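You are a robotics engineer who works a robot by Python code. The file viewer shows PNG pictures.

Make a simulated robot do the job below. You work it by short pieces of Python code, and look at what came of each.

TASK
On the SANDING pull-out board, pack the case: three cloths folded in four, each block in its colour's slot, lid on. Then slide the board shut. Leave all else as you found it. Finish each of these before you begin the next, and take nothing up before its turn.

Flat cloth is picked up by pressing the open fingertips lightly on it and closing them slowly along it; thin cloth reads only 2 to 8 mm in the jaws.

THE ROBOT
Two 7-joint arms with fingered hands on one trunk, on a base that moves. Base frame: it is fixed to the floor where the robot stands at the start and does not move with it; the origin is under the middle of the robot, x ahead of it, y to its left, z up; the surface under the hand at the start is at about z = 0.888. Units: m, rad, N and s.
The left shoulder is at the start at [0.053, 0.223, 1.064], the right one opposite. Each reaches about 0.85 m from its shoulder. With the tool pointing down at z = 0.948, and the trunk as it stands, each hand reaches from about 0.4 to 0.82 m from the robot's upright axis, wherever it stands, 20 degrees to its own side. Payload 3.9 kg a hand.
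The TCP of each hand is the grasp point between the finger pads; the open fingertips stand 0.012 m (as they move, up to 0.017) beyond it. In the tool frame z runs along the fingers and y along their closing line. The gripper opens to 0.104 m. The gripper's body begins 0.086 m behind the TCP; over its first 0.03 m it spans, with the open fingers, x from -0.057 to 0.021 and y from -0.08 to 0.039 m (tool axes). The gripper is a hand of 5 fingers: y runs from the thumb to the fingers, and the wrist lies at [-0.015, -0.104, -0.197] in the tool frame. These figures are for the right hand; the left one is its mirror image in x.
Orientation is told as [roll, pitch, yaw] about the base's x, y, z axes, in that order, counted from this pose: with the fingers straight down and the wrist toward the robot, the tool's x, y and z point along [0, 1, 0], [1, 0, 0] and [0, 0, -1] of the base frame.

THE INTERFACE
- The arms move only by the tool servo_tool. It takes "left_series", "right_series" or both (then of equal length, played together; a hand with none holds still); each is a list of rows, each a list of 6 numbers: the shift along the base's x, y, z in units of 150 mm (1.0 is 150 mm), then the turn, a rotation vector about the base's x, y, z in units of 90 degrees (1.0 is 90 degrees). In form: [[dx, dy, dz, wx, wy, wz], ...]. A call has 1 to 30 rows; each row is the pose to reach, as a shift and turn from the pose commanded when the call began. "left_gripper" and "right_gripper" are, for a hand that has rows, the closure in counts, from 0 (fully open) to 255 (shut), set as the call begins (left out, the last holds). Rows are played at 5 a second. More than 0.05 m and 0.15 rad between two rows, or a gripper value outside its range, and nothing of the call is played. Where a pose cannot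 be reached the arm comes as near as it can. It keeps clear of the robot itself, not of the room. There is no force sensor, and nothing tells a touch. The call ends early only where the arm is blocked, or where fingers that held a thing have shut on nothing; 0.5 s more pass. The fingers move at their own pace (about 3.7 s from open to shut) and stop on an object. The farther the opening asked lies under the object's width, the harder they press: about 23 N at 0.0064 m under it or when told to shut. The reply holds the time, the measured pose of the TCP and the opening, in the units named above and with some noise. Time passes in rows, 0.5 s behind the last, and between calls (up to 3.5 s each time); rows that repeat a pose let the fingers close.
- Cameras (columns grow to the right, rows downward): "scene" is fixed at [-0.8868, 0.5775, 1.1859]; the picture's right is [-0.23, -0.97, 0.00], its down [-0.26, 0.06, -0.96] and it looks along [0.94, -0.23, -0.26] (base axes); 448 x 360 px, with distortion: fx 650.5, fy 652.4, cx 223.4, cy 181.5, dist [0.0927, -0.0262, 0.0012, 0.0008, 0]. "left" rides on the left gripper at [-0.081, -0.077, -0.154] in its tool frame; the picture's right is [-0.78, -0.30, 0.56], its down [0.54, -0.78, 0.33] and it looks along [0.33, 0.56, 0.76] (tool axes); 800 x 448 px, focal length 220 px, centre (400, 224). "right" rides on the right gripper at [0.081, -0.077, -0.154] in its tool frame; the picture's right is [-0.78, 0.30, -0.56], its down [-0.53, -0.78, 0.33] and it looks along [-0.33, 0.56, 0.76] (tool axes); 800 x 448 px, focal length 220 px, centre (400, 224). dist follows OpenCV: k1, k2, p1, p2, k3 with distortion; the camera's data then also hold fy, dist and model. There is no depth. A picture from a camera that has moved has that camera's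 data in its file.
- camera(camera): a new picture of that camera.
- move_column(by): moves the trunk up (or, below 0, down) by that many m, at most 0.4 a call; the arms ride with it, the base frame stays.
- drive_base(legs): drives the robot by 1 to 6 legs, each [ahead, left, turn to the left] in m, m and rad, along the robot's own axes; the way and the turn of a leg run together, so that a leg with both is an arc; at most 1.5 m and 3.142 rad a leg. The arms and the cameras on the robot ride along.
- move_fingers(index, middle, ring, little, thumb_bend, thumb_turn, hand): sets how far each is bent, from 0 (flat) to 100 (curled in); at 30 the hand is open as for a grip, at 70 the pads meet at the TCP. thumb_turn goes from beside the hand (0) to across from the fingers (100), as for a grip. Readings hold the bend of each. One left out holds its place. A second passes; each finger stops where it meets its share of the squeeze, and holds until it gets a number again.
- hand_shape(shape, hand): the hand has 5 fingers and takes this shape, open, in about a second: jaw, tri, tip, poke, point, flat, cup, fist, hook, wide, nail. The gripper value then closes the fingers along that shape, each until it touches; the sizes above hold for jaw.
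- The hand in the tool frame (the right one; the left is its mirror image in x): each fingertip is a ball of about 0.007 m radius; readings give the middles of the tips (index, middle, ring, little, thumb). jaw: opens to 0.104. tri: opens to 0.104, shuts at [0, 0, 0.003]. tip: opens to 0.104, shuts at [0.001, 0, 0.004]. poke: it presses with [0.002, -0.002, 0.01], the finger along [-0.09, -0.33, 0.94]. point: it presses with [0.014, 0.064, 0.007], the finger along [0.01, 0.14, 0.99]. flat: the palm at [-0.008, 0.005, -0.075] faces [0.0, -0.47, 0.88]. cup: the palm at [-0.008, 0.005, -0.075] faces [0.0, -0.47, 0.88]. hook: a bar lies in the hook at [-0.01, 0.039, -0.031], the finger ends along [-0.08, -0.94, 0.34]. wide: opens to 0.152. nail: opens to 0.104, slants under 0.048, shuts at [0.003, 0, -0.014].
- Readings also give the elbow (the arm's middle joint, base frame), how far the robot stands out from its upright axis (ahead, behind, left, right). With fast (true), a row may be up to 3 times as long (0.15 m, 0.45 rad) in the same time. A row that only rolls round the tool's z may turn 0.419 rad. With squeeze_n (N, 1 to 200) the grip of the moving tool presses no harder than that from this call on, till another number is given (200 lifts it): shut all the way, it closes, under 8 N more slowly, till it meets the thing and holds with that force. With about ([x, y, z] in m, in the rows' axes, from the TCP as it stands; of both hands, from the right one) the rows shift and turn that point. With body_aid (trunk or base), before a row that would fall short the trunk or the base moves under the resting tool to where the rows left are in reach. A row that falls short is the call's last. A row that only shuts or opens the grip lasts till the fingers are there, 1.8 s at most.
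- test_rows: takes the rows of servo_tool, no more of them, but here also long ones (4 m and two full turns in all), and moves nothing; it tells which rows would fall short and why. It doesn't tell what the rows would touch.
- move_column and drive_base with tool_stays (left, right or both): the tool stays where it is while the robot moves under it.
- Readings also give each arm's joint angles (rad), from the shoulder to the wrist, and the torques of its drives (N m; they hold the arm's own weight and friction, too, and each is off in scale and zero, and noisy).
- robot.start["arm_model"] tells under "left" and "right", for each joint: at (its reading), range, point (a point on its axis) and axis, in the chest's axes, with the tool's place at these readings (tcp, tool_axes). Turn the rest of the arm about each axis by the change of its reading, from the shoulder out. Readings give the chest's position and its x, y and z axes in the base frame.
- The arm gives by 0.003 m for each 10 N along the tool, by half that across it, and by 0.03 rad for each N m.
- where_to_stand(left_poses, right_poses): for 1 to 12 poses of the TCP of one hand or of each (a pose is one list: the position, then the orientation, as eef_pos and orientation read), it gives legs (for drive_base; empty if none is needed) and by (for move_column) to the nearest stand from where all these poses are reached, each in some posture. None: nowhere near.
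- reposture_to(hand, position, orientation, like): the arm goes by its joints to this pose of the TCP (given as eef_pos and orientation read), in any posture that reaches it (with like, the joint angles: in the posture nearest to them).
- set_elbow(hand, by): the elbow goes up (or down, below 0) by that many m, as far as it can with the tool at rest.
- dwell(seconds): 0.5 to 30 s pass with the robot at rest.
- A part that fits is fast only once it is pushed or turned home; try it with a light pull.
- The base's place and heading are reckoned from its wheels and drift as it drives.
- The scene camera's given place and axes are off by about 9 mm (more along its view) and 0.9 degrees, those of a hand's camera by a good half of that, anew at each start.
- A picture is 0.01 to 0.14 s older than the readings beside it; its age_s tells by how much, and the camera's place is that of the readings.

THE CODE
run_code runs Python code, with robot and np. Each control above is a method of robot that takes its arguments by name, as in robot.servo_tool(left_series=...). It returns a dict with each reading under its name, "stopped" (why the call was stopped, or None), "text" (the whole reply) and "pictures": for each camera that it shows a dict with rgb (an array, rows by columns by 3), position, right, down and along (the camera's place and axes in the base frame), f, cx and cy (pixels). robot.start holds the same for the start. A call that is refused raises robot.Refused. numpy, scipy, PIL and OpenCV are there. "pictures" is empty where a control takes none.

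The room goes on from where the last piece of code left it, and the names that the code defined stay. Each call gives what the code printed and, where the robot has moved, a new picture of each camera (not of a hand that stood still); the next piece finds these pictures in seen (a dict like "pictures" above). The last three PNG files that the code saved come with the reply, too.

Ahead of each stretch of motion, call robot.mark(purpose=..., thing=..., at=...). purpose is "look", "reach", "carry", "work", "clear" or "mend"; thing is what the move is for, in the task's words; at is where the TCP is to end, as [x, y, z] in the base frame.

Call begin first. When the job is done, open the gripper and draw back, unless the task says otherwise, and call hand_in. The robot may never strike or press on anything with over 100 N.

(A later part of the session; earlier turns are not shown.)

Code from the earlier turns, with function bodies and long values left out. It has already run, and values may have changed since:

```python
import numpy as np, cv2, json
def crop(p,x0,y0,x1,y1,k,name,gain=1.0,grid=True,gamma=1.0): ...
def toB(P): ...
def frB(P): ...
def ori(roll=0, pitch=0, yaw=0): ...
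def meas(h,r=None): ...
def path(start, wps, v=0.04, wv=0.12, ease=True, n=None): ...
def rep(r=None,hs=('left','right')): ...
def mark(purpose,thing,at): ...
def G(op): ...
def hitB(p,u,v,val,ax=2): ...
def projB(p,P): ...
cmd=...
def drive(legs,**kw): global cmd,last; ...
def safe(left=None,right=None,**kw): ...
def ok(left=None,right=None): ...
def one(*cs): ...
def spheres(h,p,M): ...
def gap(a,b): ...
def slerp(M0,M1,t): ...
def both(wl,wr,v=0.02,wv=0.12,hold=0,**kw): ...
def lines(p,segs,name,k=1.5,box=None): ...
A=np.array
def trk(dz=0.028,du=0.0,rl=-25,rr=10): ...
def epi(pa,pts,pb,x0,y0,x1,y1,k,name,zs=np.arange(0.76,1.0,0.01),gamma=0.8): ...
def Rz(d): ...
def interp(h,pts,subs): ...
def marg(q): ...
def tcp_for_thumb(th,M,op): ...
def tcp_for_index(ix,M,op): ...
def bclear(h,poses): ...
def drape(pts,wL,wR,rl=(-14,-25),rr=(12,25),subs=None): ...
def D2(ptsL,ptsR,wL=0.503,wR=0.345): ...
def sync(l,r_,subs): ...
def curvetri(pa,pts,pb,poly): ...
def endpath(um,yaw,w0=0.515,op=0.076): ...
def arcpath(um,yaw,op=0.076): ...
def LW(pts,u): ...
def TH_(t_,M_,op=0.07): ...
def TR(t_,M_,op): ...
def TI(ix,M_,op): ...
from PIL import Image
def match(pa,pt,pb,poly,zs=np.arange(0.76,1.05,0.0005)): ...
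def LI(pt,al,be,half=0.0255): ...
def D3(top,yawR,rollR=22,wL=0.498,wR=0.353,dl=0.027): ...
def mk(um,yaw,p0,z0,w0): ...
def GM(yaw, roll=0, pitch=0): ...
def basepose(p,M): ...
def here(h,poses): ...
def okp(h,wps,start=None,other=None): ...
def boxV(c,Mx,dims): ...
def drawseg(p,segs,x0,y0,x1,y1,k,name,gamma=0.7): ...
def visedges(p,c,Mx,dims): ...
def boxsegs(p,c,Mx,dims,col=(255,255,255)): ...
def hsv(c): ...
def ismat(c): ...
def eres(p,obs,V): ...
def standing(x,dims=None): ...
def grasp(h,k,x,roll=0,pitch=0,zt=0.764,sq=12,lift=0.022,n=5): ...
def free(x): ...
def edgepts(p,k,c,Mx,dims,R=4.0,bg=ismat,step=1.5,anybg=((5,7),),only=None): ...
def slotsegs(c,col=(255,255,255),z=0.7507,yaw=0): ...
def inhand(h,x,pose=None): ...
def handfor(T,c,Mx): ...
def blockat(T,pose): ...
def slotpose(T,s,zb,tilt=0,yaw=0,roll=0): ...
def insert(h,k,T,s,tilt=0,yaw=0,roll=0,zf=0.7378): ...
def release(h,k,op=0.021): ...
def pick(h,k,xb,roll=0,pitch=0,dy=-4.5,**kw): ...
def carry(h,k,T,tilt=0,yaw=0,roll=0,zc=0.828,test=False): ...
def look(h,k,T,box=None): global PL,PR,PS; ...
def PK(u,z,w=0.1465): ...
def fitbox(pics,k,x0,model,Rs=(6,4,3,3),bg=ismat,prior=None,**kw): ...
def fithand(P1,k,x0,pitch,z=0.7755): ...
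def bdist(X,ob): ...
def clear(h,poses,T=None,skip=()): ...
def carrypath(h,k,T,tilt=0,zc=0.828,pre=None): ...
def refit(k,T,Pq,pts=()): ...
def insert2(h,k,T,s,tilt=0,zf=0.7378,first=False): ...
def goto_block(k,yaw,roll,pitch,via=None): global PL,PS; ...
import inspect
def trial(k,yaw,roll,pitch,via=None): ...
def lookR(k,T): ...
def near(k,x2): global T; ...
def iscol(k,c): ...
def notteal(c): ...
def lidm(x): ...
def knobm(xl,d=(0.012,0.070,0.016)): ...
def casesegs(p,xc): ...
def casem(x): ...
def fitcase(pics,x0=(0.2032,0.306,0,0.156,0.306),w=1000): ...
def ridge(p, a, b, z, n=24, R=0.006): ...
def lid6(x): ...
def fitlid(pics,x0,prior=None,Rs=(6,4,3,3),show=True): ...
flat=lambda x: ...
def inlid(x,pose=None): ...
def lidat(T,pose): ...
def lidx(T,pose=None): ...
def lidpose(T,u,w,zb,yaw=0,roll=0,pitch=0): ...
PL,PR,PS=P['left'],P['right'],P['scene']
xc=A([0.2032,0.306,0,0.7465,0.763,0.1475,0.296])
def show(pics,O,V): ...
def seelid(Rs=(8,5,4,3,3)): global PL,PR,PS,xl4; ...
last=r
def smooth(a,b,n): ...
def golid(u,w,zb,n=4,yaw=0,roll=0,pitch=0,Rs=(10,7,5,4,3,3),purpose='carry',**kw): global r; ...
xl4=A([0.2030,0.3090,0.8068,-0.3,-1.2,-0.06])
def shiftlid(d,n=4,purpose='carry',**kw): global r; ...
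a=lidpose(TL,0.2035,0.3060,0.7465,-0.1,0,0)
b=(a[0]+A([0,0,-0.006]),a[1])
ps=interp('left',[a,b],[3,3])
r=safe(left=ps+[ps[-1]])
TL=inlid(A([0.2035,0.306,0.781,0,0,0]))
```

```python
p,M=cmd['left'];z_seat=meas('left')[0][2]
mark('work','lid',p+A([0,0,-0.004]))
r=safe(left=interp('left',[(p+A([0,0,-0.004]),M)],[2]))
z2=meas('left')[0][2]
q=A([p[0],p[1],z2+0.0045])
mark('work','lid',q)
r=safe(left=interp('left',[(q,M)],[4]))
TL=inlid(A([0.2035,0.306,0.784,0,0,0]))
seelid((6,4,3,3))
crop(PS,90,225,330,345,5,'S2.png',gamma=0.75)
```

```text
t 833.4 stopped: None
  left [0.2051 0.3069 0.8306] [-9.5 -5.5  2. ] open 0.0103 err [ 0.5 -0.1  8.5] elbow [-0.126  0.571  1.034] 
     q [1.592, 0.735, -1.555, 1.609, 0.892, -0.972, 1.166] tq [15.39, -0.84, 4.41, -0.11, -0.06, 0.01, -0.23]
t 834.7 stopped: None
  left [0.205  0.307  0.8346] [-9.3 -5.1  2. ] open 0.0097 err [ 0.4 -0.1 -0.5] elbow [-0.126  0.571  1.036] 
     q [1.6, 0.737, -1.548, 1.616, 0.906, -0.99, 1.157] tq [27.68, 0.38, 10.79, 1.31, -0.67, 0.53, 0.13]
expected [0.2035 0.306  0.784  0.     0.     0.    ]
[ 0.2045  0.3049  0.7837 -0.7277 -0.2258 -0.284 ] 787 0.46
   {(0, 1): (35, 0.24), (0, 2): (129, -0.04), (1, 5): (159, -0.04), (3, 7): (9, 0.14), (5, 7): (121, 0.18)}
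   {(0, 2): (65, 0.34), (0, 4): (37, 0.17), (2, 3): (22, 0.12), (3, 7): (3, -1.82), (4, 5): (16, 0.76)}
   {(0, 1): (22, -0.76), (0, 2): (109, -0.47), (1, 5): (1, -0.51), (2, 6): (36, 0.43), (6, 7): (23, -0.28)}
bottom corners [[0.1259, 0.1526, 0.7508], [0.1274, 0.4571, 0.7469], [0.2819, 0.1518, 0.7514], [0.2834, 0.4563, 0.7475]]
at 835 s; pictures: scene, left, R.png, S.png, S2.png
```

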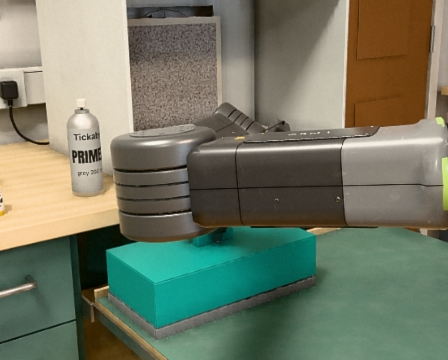

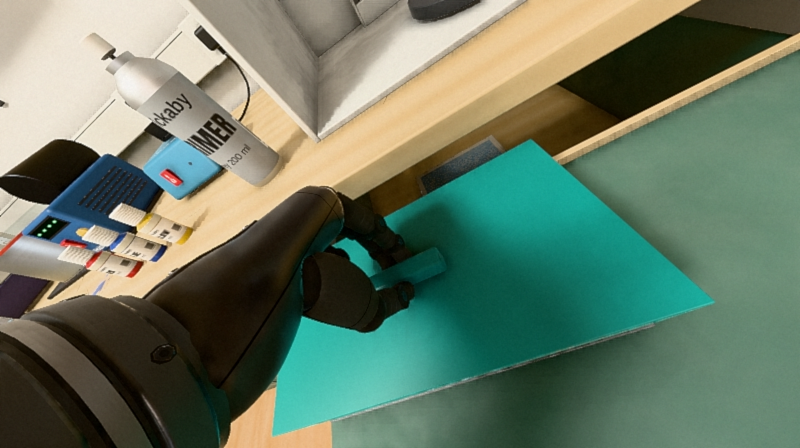

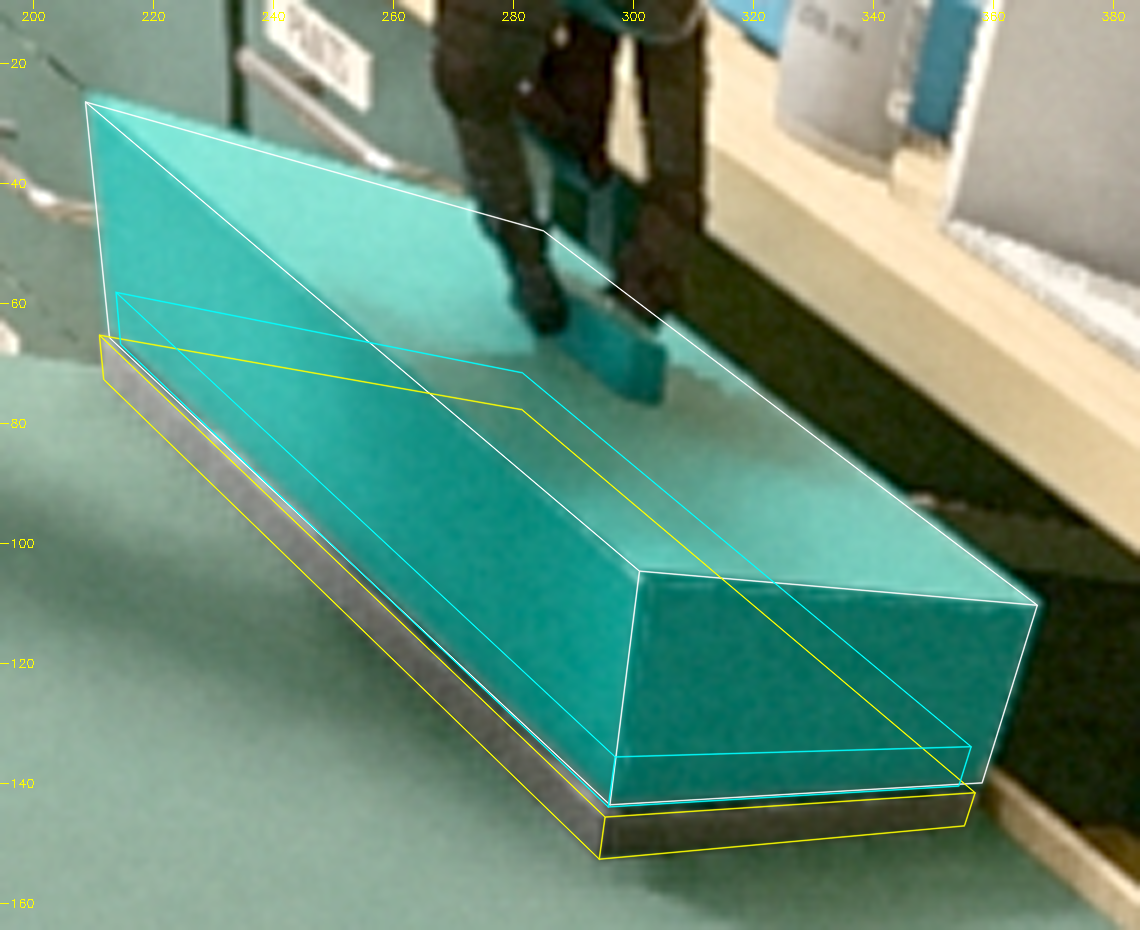

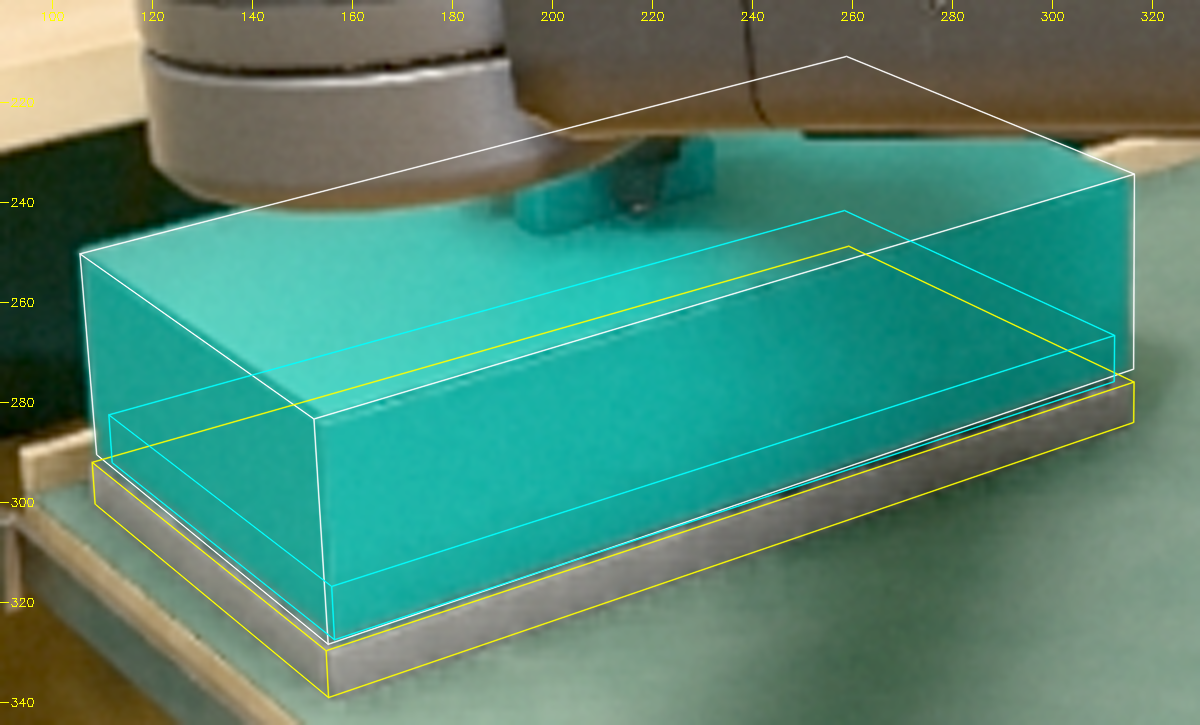

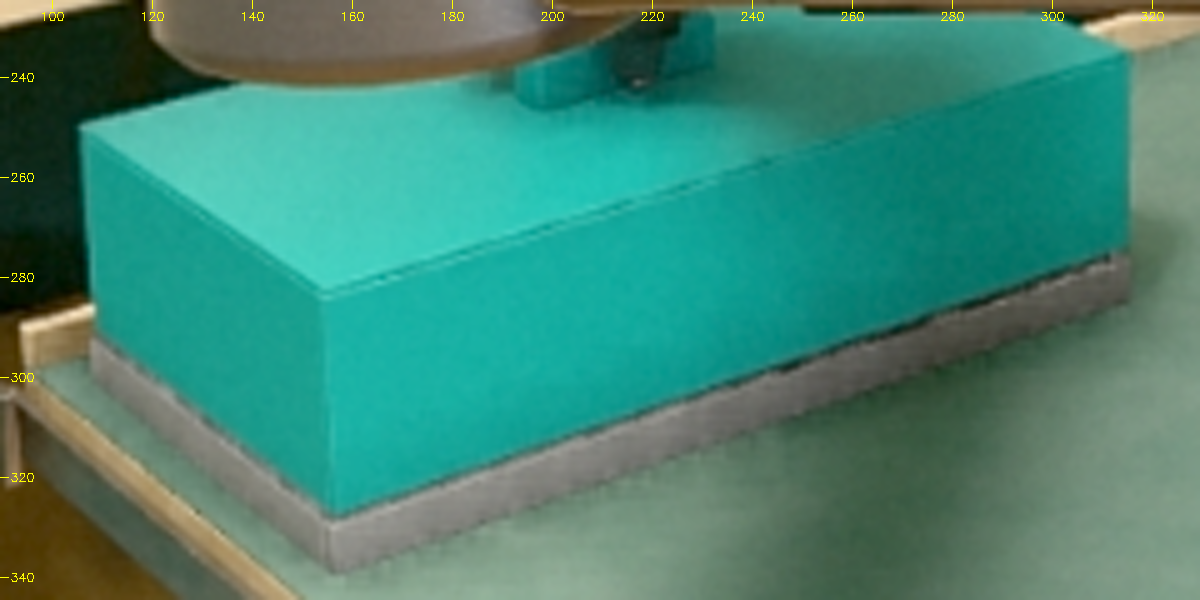

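```python
TL=inlid(xl4)
a=lidpose(TL,0.2036,0.3060,0.7475,-0.1,0,0)
mark('work','lid',a[0])
ps=interp('left',[a,(a[0]+A([0,0,-0.012]),a[1])],[2,3])
r=safe(left=ps)
z2=meas('left')[0][2]
r=safe(left=interp('left',[(A([a[0][0],a[0][1],z2-0.0002]),a[1])],[2]))
TL=inlid(A([0.2035,0.306,0.782,0,0,0]))
seelid((6,4,3,3))
crop(PS,90,225,330,345,5,'S2.png',gamma=0.75)
```

```text
t 835.8 stopped: None
  left [0.2048 0.3076 0.8305] [-8.8 -5.7  1.9] open 0.01 err [0.5 0.2 9.5] elbow [-0.126  0.57   1.033] 
     q [1.587, 0.733, -1.55, 1.611, 0.881, -0.984, 1.162] tq [15.29, -0.02, 4.47, 0.83, 0.09, -0.1, -0.14]
t 836.7 stopped: None
  left [0.2046 0.3078 0.8315] [-8.6 -5.2  1.9] open 0.0097 err [0.3 0.4 1.2] elbow [-0.126  0.571  1.034] 
     q [1.592, 0.735, -1.546, 1.616, 0.892, -0.997, 1.157] tq [23.11, 0.45, 8.53, 1.47, -0.35, 0.27, 0.03]
expected [0.2035 0.306  0.782  0.     0.     0.    ]
[ 0.2036  0.3062  0.7821 -0.1351 -0.058  -0.0254] 731 0.4
   {(0, 1): (26, 0.02), (0, 2): (95, -0.18), (1, 5): (160, -0.02), (3, 7): (8, 0.29), (5, 7): (121, 0.09)}
   {(0, 2): (64, 0.57), (0, 4): (36, 0.37), (2, 3): (14, 0.54), (4, 5): (16, 0.93)}
   {(0, 1): (22, -0.6), (0, 2): (109, -0.21), (1, 5): (1, -0.51), (2, 6): (36, 0.41), (6, 7): (23, -0.2)}
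bottom corners [[0.1256, 0.1539, 0.7478], [0.1257, 0.4584, 0.7471], [0.2816, 0.1538, 0.748], [0.2817, 0.4583, 0.7473]]
at 837 s; pictures: scene, left, R.png, S.png, S2.png
```

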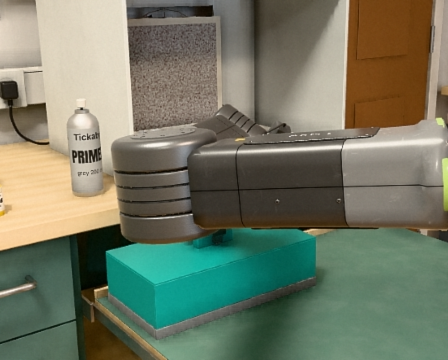

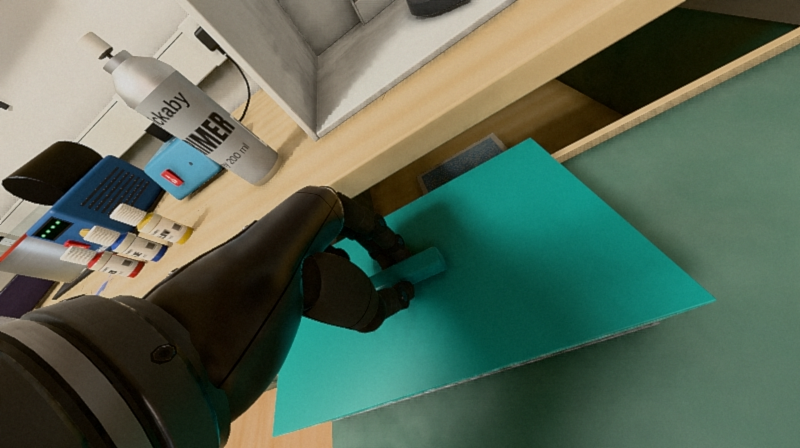

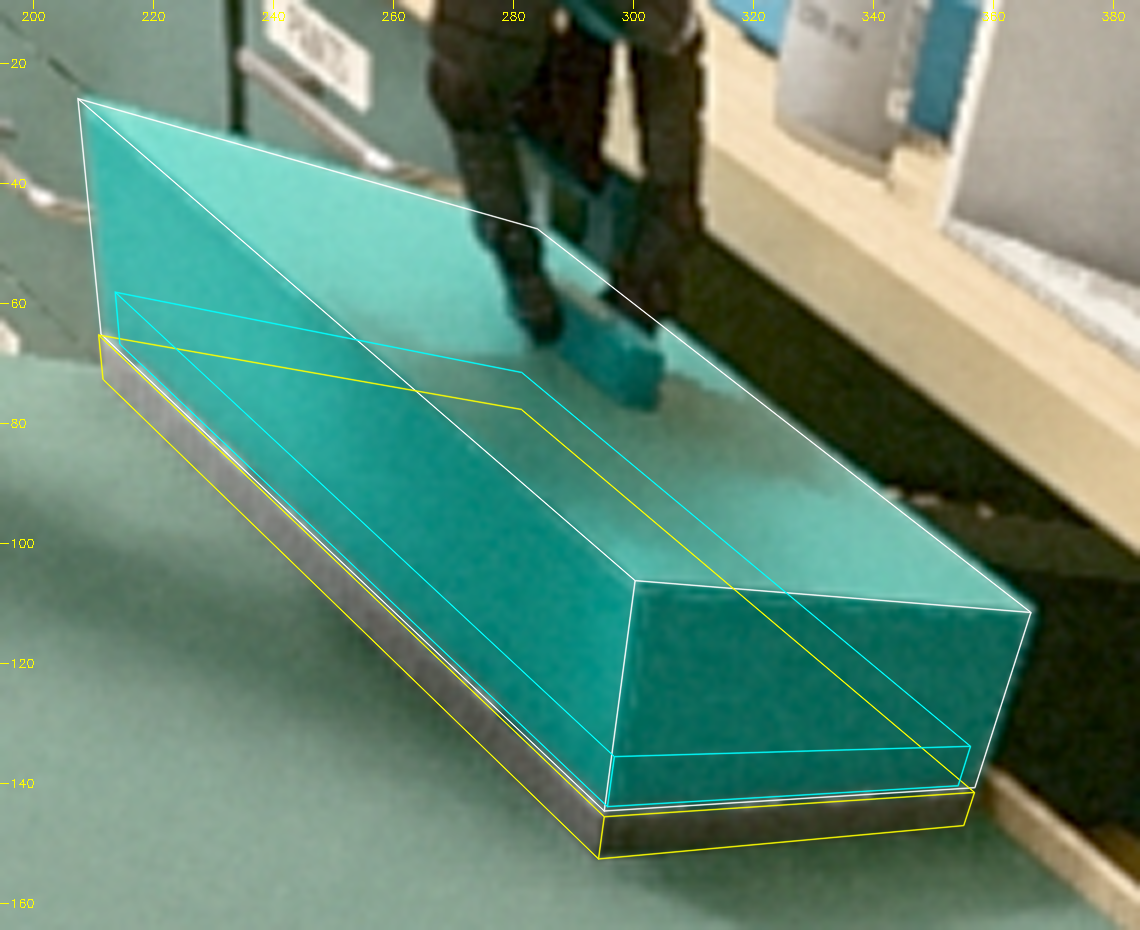

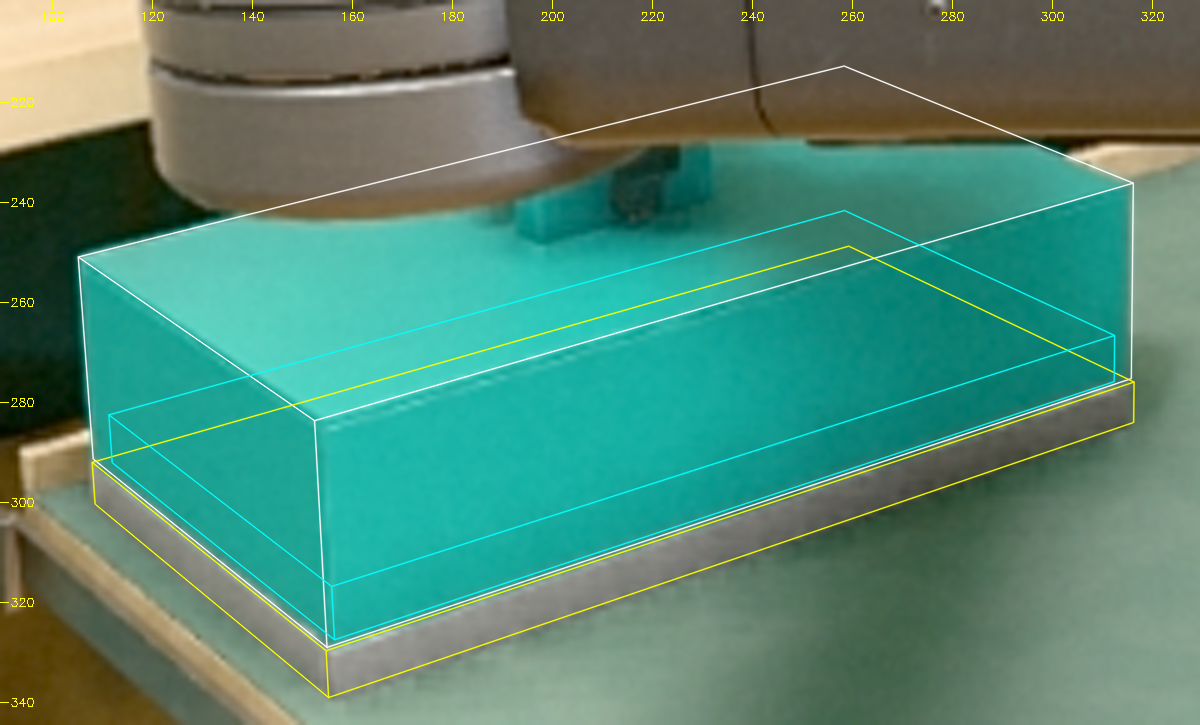

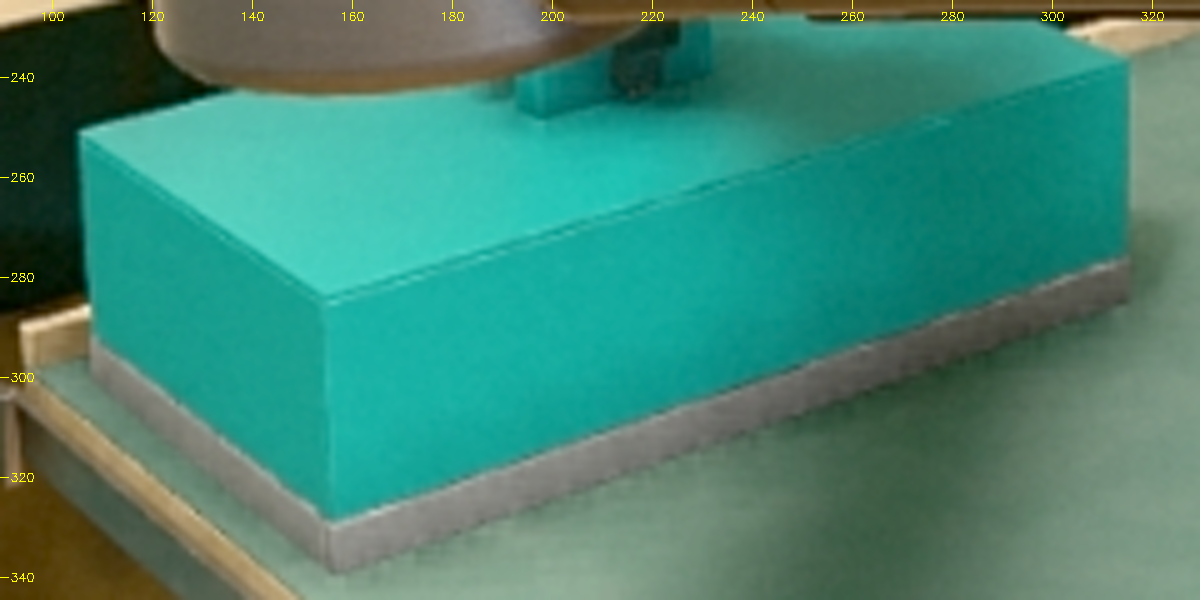

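```python
p0,M0=cmd['left'];BACK=0.30
Mh=ori(0,-68,0)
rel=interp('left',[(p0+A([0,0,0.003]),M0),(p0+A([-0.001,0,0.015]),M0),(p0+A([-0.006,0,0.035]),M0)],[1,1,1])
Mm=ori(-5,-45,-8)
w1=[(A([0.15,0.285,0.885]),slerp(M0,Mm,0.3)),(A([0.02,0.17,0.86]),Mm)]
a=path(rel[-1],w1,0.04,0.13)
sh=A([BACK,0,0]);G0=A([-0.253,0.146,0.707])
b=path(a[-1],[(A([-0.305,0.15,0.76])+sh,ori(0,-62,-3)),(A([-0.29,0.146,0.72])+sh,Mh),(G0+sh,Mh)],0.04,0.13)
c=path(b[-1],[(G0+sh+A([0.21,0,0]),Mh)],0.05)
print(len(a),len(b),ok(left=rel+a),'|',ok(left=rel+a+b+c))
print(min(gap(x,cmd['right']) for x in a+b+c))
print([round(float((spheres('left',*q)[0][:,2]-spheres('left',*q)[1]).min()),3) for q in a+b])
```

```text
8 6 OK | OK
0.21872358899231267
[0.862, 0.872, 0.873, 0.867, 0.862, 0.857, 0.852, 0.85, 0.829, 0.78, 0.721, 0.665, 0.635, 0.629]
at 837 s; pictures: scene
```

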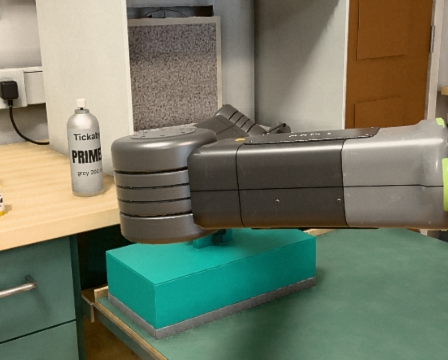

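```python
found=[]
def scan(o,name,d=0):
    if isinstance(o,dict):
        if 'rgb' in o and 'position' in o: found.append((name,o));return
        if d<3:
            for k,v in list(o.items()): scan(v,name+'/'+str(k),d+1)
    elif isinstance(o,(list,tuple)) and d<3 and len(o)<200:
        for i,v in enumerate(o): scan(v,name+'/%d'%i,d+1)
for k,v in list(globals().items()):
    if k not in('found','__builtins__'): scan(v,k)
scan(robot.start,'start')
X=A([[-1.15,w,0] for w in(-0.25,0.15,0.55)]+[[-1.5,0.15,0],[-1.15,0.15,0.5]])
ids=set();good=[]
for n_,p in found:
    if id(p['rgb']) in ids: continue
    ids.add(id(p['rgb']))
    dep=(frB(X)-A(p['position']))@A(p['along']);q=projB(p,X);H,W=p['rgb'].shape[:2]
    v=(dep>0.05)&(q[:,0]>0)&(q[:,0]<W)&(q[:,1]>0)&(q[:,1]<H)
    if v.any(): print(n_,v,np.round(q).tolist());good.append(p)
print(len(ids))
```

```text
63
at 837 s; pictures: none, as the robot has not moved
```

```python
U,Wg=np.meshgrid(np.arange(-2.0,-0.5,0.05),np.arange(-1.0,1.3,0.05));Xg=np.c_[U.ravel(),Wg.ravel(),np.zeros(U.size)]
sc=[];ids=set()
for n_,p in found:
    if id(p['rgb']) in ids: continue
    ids.add(id(p['rgb']))
    dep=(frB(Xg)-A(p['position']))@A(p['along']);q=projB(p,Xg);H,W=p['rgb'].shape[:2]
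    v=(dep>0.05)&(q[:,0]>0)&(q[:,0]<W)&(q[:,1]>0)&(q[:,1]<H)
    sc.append((int(v.sum()),n_,p,Xg[v][:,0].min() if v.any() else 0))
sc.sort(key=lambda s:-s[0]);print([(s[0],s[1],round(s[3],2),np.round(toB(A(s[2]['position'])),2).tolist()) for s in sc[:8]])
print(min(toB(A(p['position']))[0] for n_,p in found if p['rgb'].shape[1]==800))
for i in range(3): Image.fromarray(sc[i][2]['rgb']).save('F%d.png'%i)
```

```text
[(358, 'Qs/0/left', np.float64(-2.0), [0.09, 0.09, 1.15]), (358, 'Qs/1/left', np.float64(-2.0), [0.09, 0.09, 1.15]), (358, 'Qs/2/left', np.float64(-2.0), [0.09, 0.09, 1.15]), (159, 'L0', np.float64(-0.9), [-0.16, 0.44, 1.2]), (45, 'P8/left', np.float64(-0.65), [-0.3, 0.44, 1.09]), (28, 'r_old', np.float64(-0.65), [-0.17, 0.17, 1.02]), (20, 'P5/left', np.float64(-0.6), [-0.24, 0.44, 1.09]), (20, 'P6/left', np.float64(-0.6), [-0.24, 0.44, 1.09])]
-0.4810563123390469
at 837 s; pictures: F0.png, F1.png, F2.png
```

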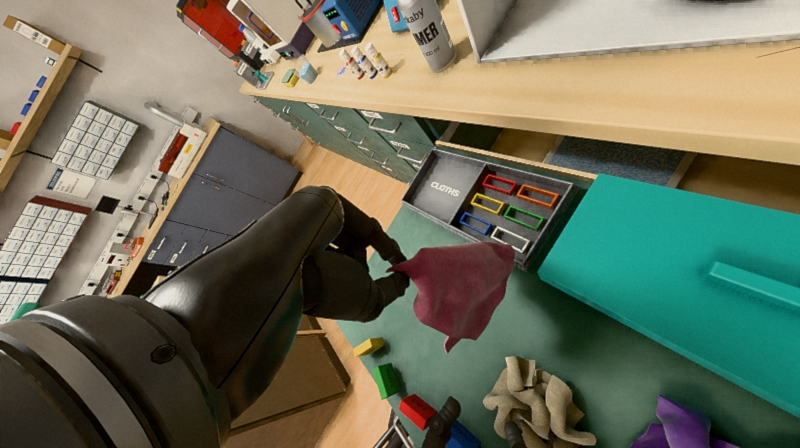

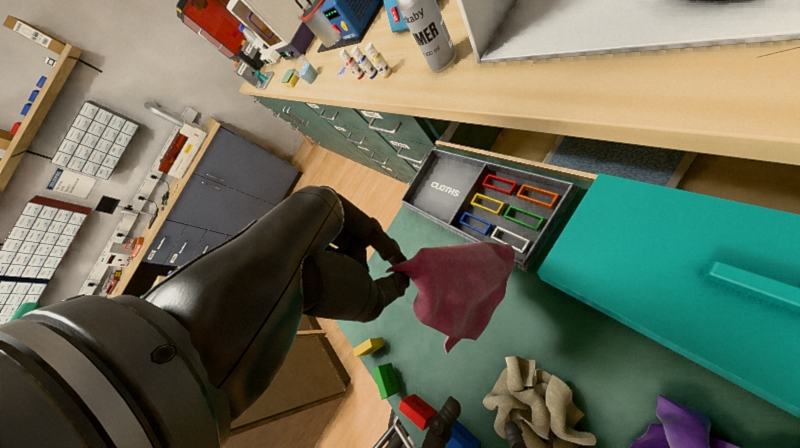

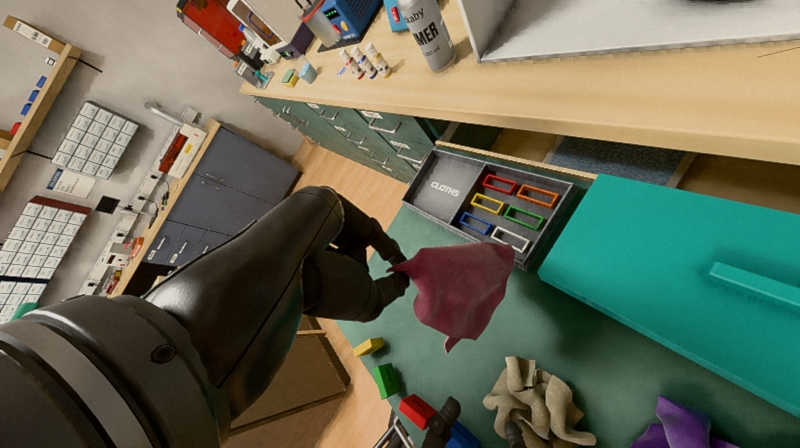

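```python
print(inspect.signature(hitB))
p=sc[0][2]
crop(p,200,290,420,448,5,'F0.png',gamma=0.6)
for q in [(350,385),(325,333),(345,392),(240,440),(290,420),(304,137),(300,175)]:
    print(q,np.round(hitB(p,q,0.0),2))
Image.fromarray(sc[3][2]['rgb']).save('F1.png')
for q in [(0,447),(200,447),(400,447)]: print(q,np.round(hitB(sc[3][2],q,0.0),2))
```

```text
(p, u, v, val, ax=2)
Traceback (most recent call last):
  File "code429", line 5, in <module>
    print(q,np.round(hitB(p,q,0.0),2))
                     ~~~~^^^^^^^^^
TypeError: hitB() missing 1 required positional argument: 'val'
at 837 s; pictures: F0.png
```

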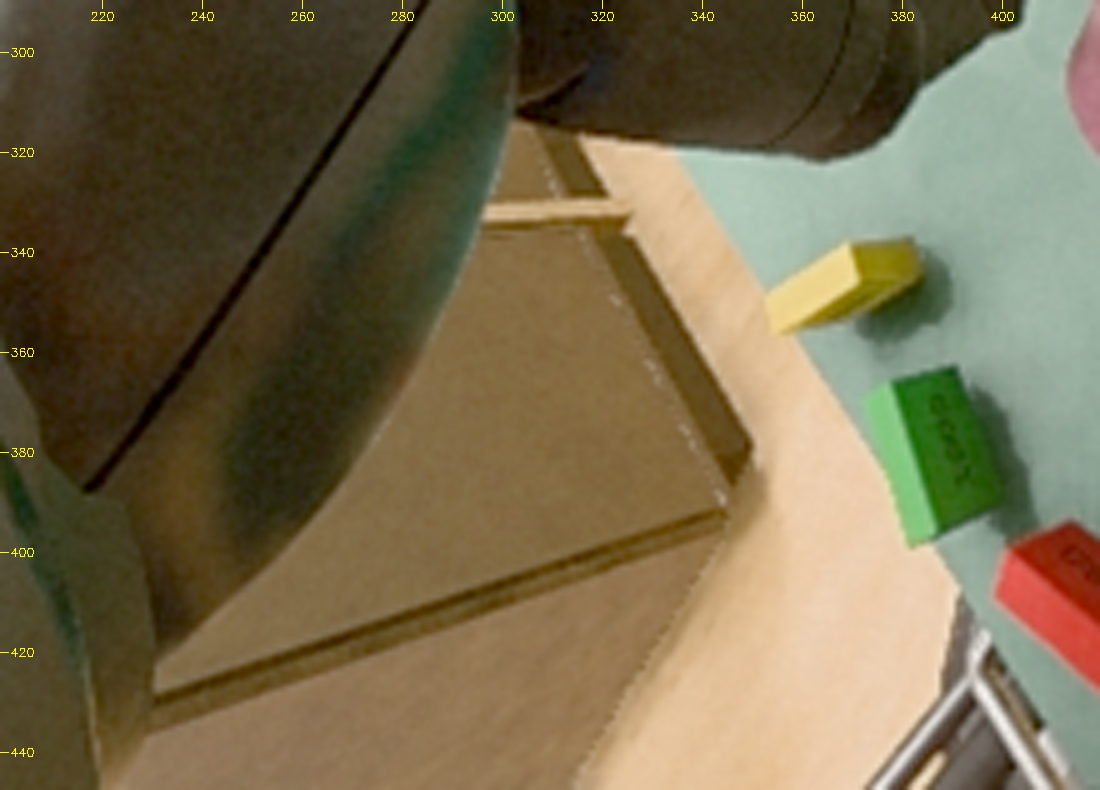

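```python
for q in [(350,380),(327,338),(344,393),(315,445),(304,137),(300,175)]:
    print(q,np.round(hitB(p,q[0],q[1],0.0),2))
print(last['stands out'],last['left_elbow'],last['right_elbow'])
```

```text
(350, 380) [-0.9   0.76  0.  ]
(327, 338) [-0.89  1.1   0.  ]
(344, 393) [-0.98  0.75  0.  ]
(315, 445) [-1.33  0.74  0.  ]
(304, 137) [0.37 3.31 0.  ]
(300, 175) [-0.08  2.82  0.  ]
[0.68, 0.42, 0.5, 0.62] [-0.317, 0.491, 1.034] [-0.193, -0.505, 1.052]
at 837 s; pictures: none, as the robot has not moved
```

```python
for BACK in (0.2,0.23,0.26):
    sh=A([BACK,0,0])
    a=path(rel[-1],[(A([0.15,0.285,0.885]),slerp(M0,Mm,0.3)),(A([-0.27+BACK,0.17,0.85]),Mm)],0.04,0.13)
    b=path(a[-1],[(A([-0.305,0.15,0.76])+sh,ori(0,-62,-3)),(A([-0.29,0.146,0.72])+sh,Mh),(G0+sh,Mh)],0.04,0.13)
    c=path(b[-1],[(G0+sh+A([0.26,0,0]),Mh)],0.05)
    print(BACK,len(rel+a+b+c),ok(left=rel+a+b+c)[:300])
```

```text
0.2 25 left hand would fall short: row 10, 11, 12 (row 10: joint 4 at its end (1 is at the shoulder); short by 0.006 m and 0.017 rad; another posture of the arm reaches the last pose; with body_aid the robot looks for a place from which 
0.23 25 OK
0.26 24 OK
at 837 s; pictures: scene
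```

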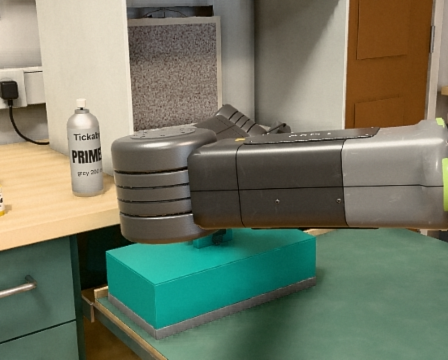

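```python
BACK=0.26
mark('clear','lid',rel[-1][0])
r=safe(left=rel,lg=G(0.024),squeeze_n=200,quiet=True)
mark('reach','SANDING board handle',G0)
r=safe(left=a,lg=G(0.05))
r=drive([[-BACK,0,0]]);rep()
P=one();PL,PR,PS=P['left'],P['right'],P['scene']
bar=[(A([-0.253,0.08,0.707]),A([-0.253,0.213,0.707]),(255,0,0)),(A([-0.222,-0.185,0.732]),A([-0.222,0.472,0.732]),(255,255,0))]
drawseg(PR,bar,0,0,800,448,1,'R.png');drawseg(PL,bar,0,0,800,448,1,'L.png')
drawseg(PS,boxsegs(PS,*lid6(xl4)),90,225,330,345,5,'S.png')
```

```text
t 840.9 stopped: None
  left [-0.009   0.17    0.8498] [ -5.  -45.1  -7.8] open 0.0478 err [ 1.   0.  -0.2] elbow [-0.123  0.519  0.934] 
     q [1.264, 0.546, -1.841, 2.414, -0.496, -1.724, 1.681] tq [16.05, 0.38, 6.0, 4.31, -1.04, 0.01, 0.06]
base [-0.7013  0.146   0.    ] 0.351 None
t 843.0 stopped: None
  left [-0.2741  0.1704  0.8488] [ -5.  -45.   -7.7] open 0.0478 err [0. 0. 0.] elbow [-0.39   0.52   0.934] 
     q [1.262, 0.546, -1.841, 2.414, -0.496, -1.724, 1.681] tq [16.61, -0.46, 6.18, 5.15, -1.01, -0.07, -0.05]
  right [-0.2456 -0.1511  0.8303] [ 15.4 -18.3  27.4] open 0.0248 err [0. 0. 0.] elbow [-0.623 -0.406  1.052] 
     q [0.942, 1.534, -1.08, 2.032, 1.934, -0.389, -0.307] tq [5.17, 6.95, 4.53, 1.39, 0.45, 0.78, -0.16]
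at 843 s; pictures: scene, right, left, R.png, L.png, S.png
```

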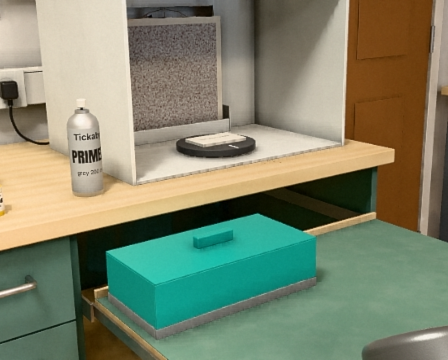

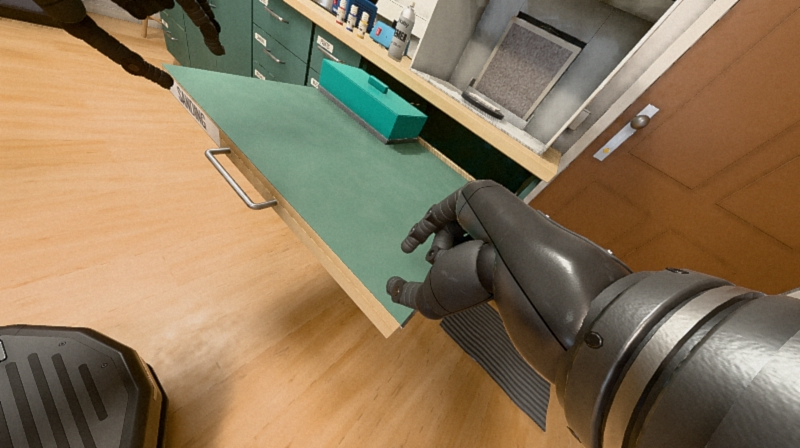

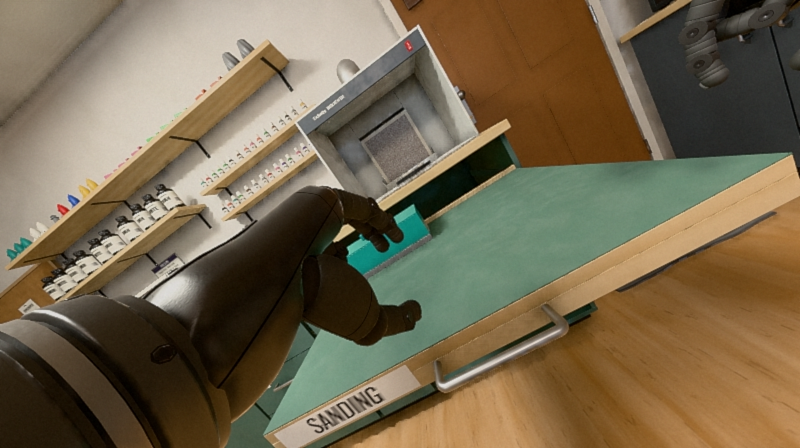

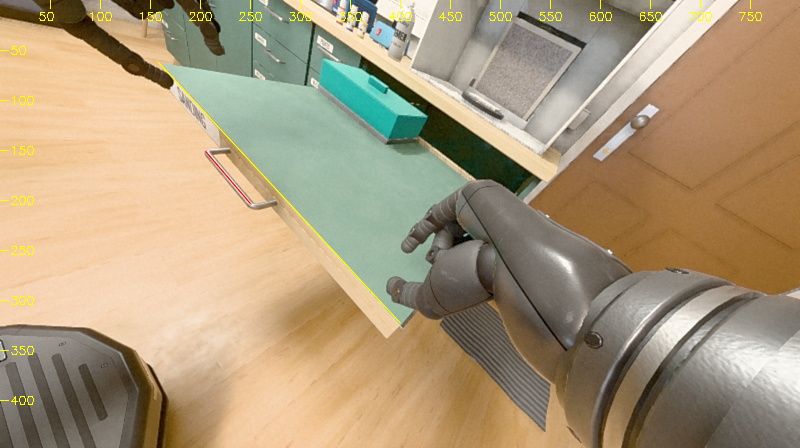

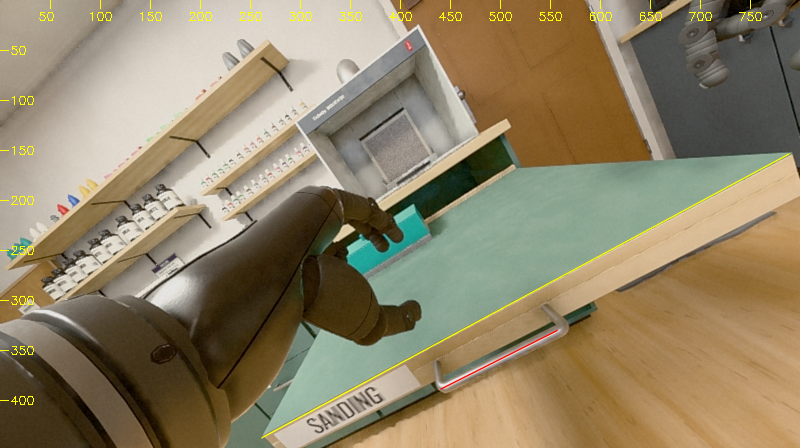

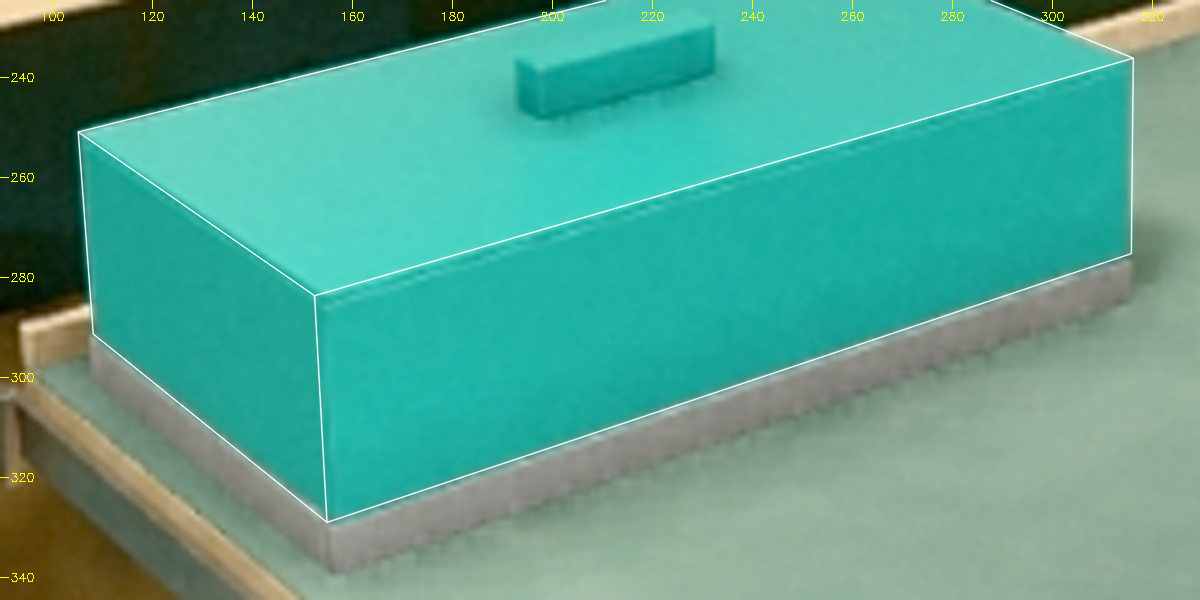

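```python
def barseg(u,z,rad=0.005):
    return [(A([u,0.09,z]),A([u,0.20,z]),(255,0,0))]
drawseg(PL,barseg(-0.253,0.707),420,290,590,410,6,'L.png')
drawseg(PR,barseg(-0.253,0.707),190,135,290,220,10,'R.png')
```

```text
at 843 s; pictures: L.png, R.png
```

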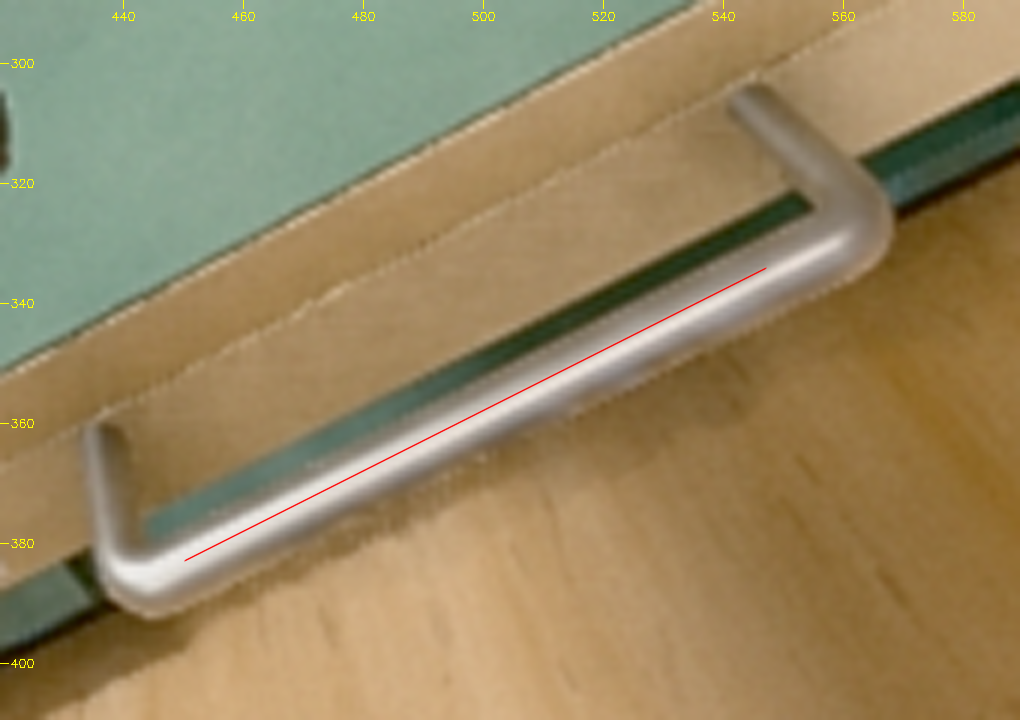

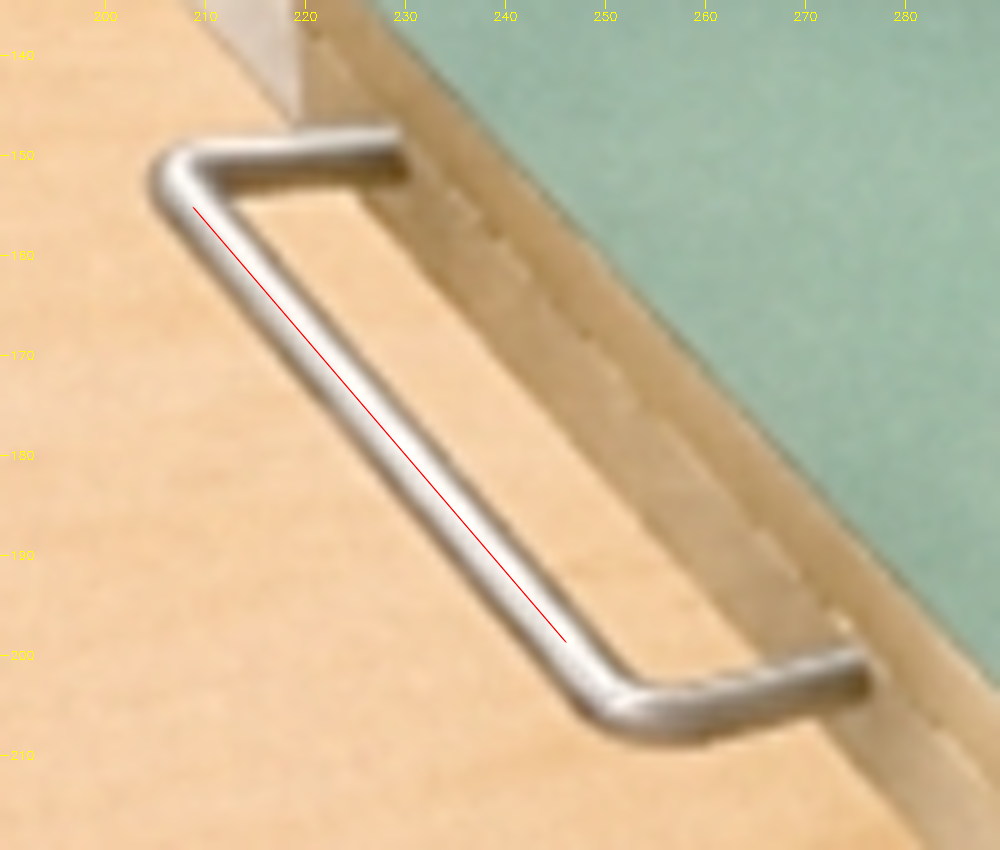

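```python
G1=G0-0.002*Mh[:,2]
b=path(cmd['left'],[(A([-0.305,0.152,0.765]),ori(0,-62,-3)),(G1-0.04*Mh[:,2],Mh),(G1,Mh)],0.03,0.12)
mark('reach','SANDING board handle',G1)
r=safe(left=b,lg=G(0.034))
r=safe(left=[b[-1]]*3,lg=255,squeeze_n=22);print(r['left_fingertips'])
P=one();PL,PR,PS=P['left'],P['right'],P['scene']
sg=[(A([0.293,-0.15,0.853]),A([0.293,0.47,0.853]),(255,0,0)),(A([0.333,-0.15,0.836]),A([0.333,0.47,0.836]),(255,255,0))]
print(np.round(projB(PL,A([[0.293,-0.15,0.853],[0.293,0.47,0.853]]))))
drawseg(PL,sg,280,130,560,330,4,'L.png',gamma=0.5)
drawseg(PR,barseg(-0.253,0.707),150,100,290,230,7,'R.png')
```

```text
t 844.8 stopped: None
  left [-0.2564  0.1459  0.7088] [ -0.2 -68.1   0.3] open 0.0327 err [-1.6 -0.1  1.1] elbow [-0.486  0.445  0.792] 
     q [0.691, 0.305, -1.728, 1.621, -1.306, -1.658, 1.859] tq [14.0, -1.6, 4.65, 6.58, -0.83, -0.21, -0.06]
t 847.0 stopped: None
  left [-0.2569  0.1464  0.7087] [ -0.2 -68.    0.4] open 0.0005 err [-2.   0.4  1. ] elbow [-0.486  0.445  0.792] 
     q [0.691, 0.305, -1.728, 1.623, -1.304, -1.658, 1.859] tq [13.88, -3.01, 4.58, 6.63, -1.07, 0.02, 0.03]
[[-0.011, 0.006, 0.0046], [0.0092, 0.0059, 0.0034], [0.0243, -0.0066, -0.0625], [0.0357, -0.0077, -0.0686], [-0.001, -0.0139, 0.0029]]
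[[536. 141.]
 [374. 250.]]
at 847 s; pictures: scene, left, L.png, R.png
```

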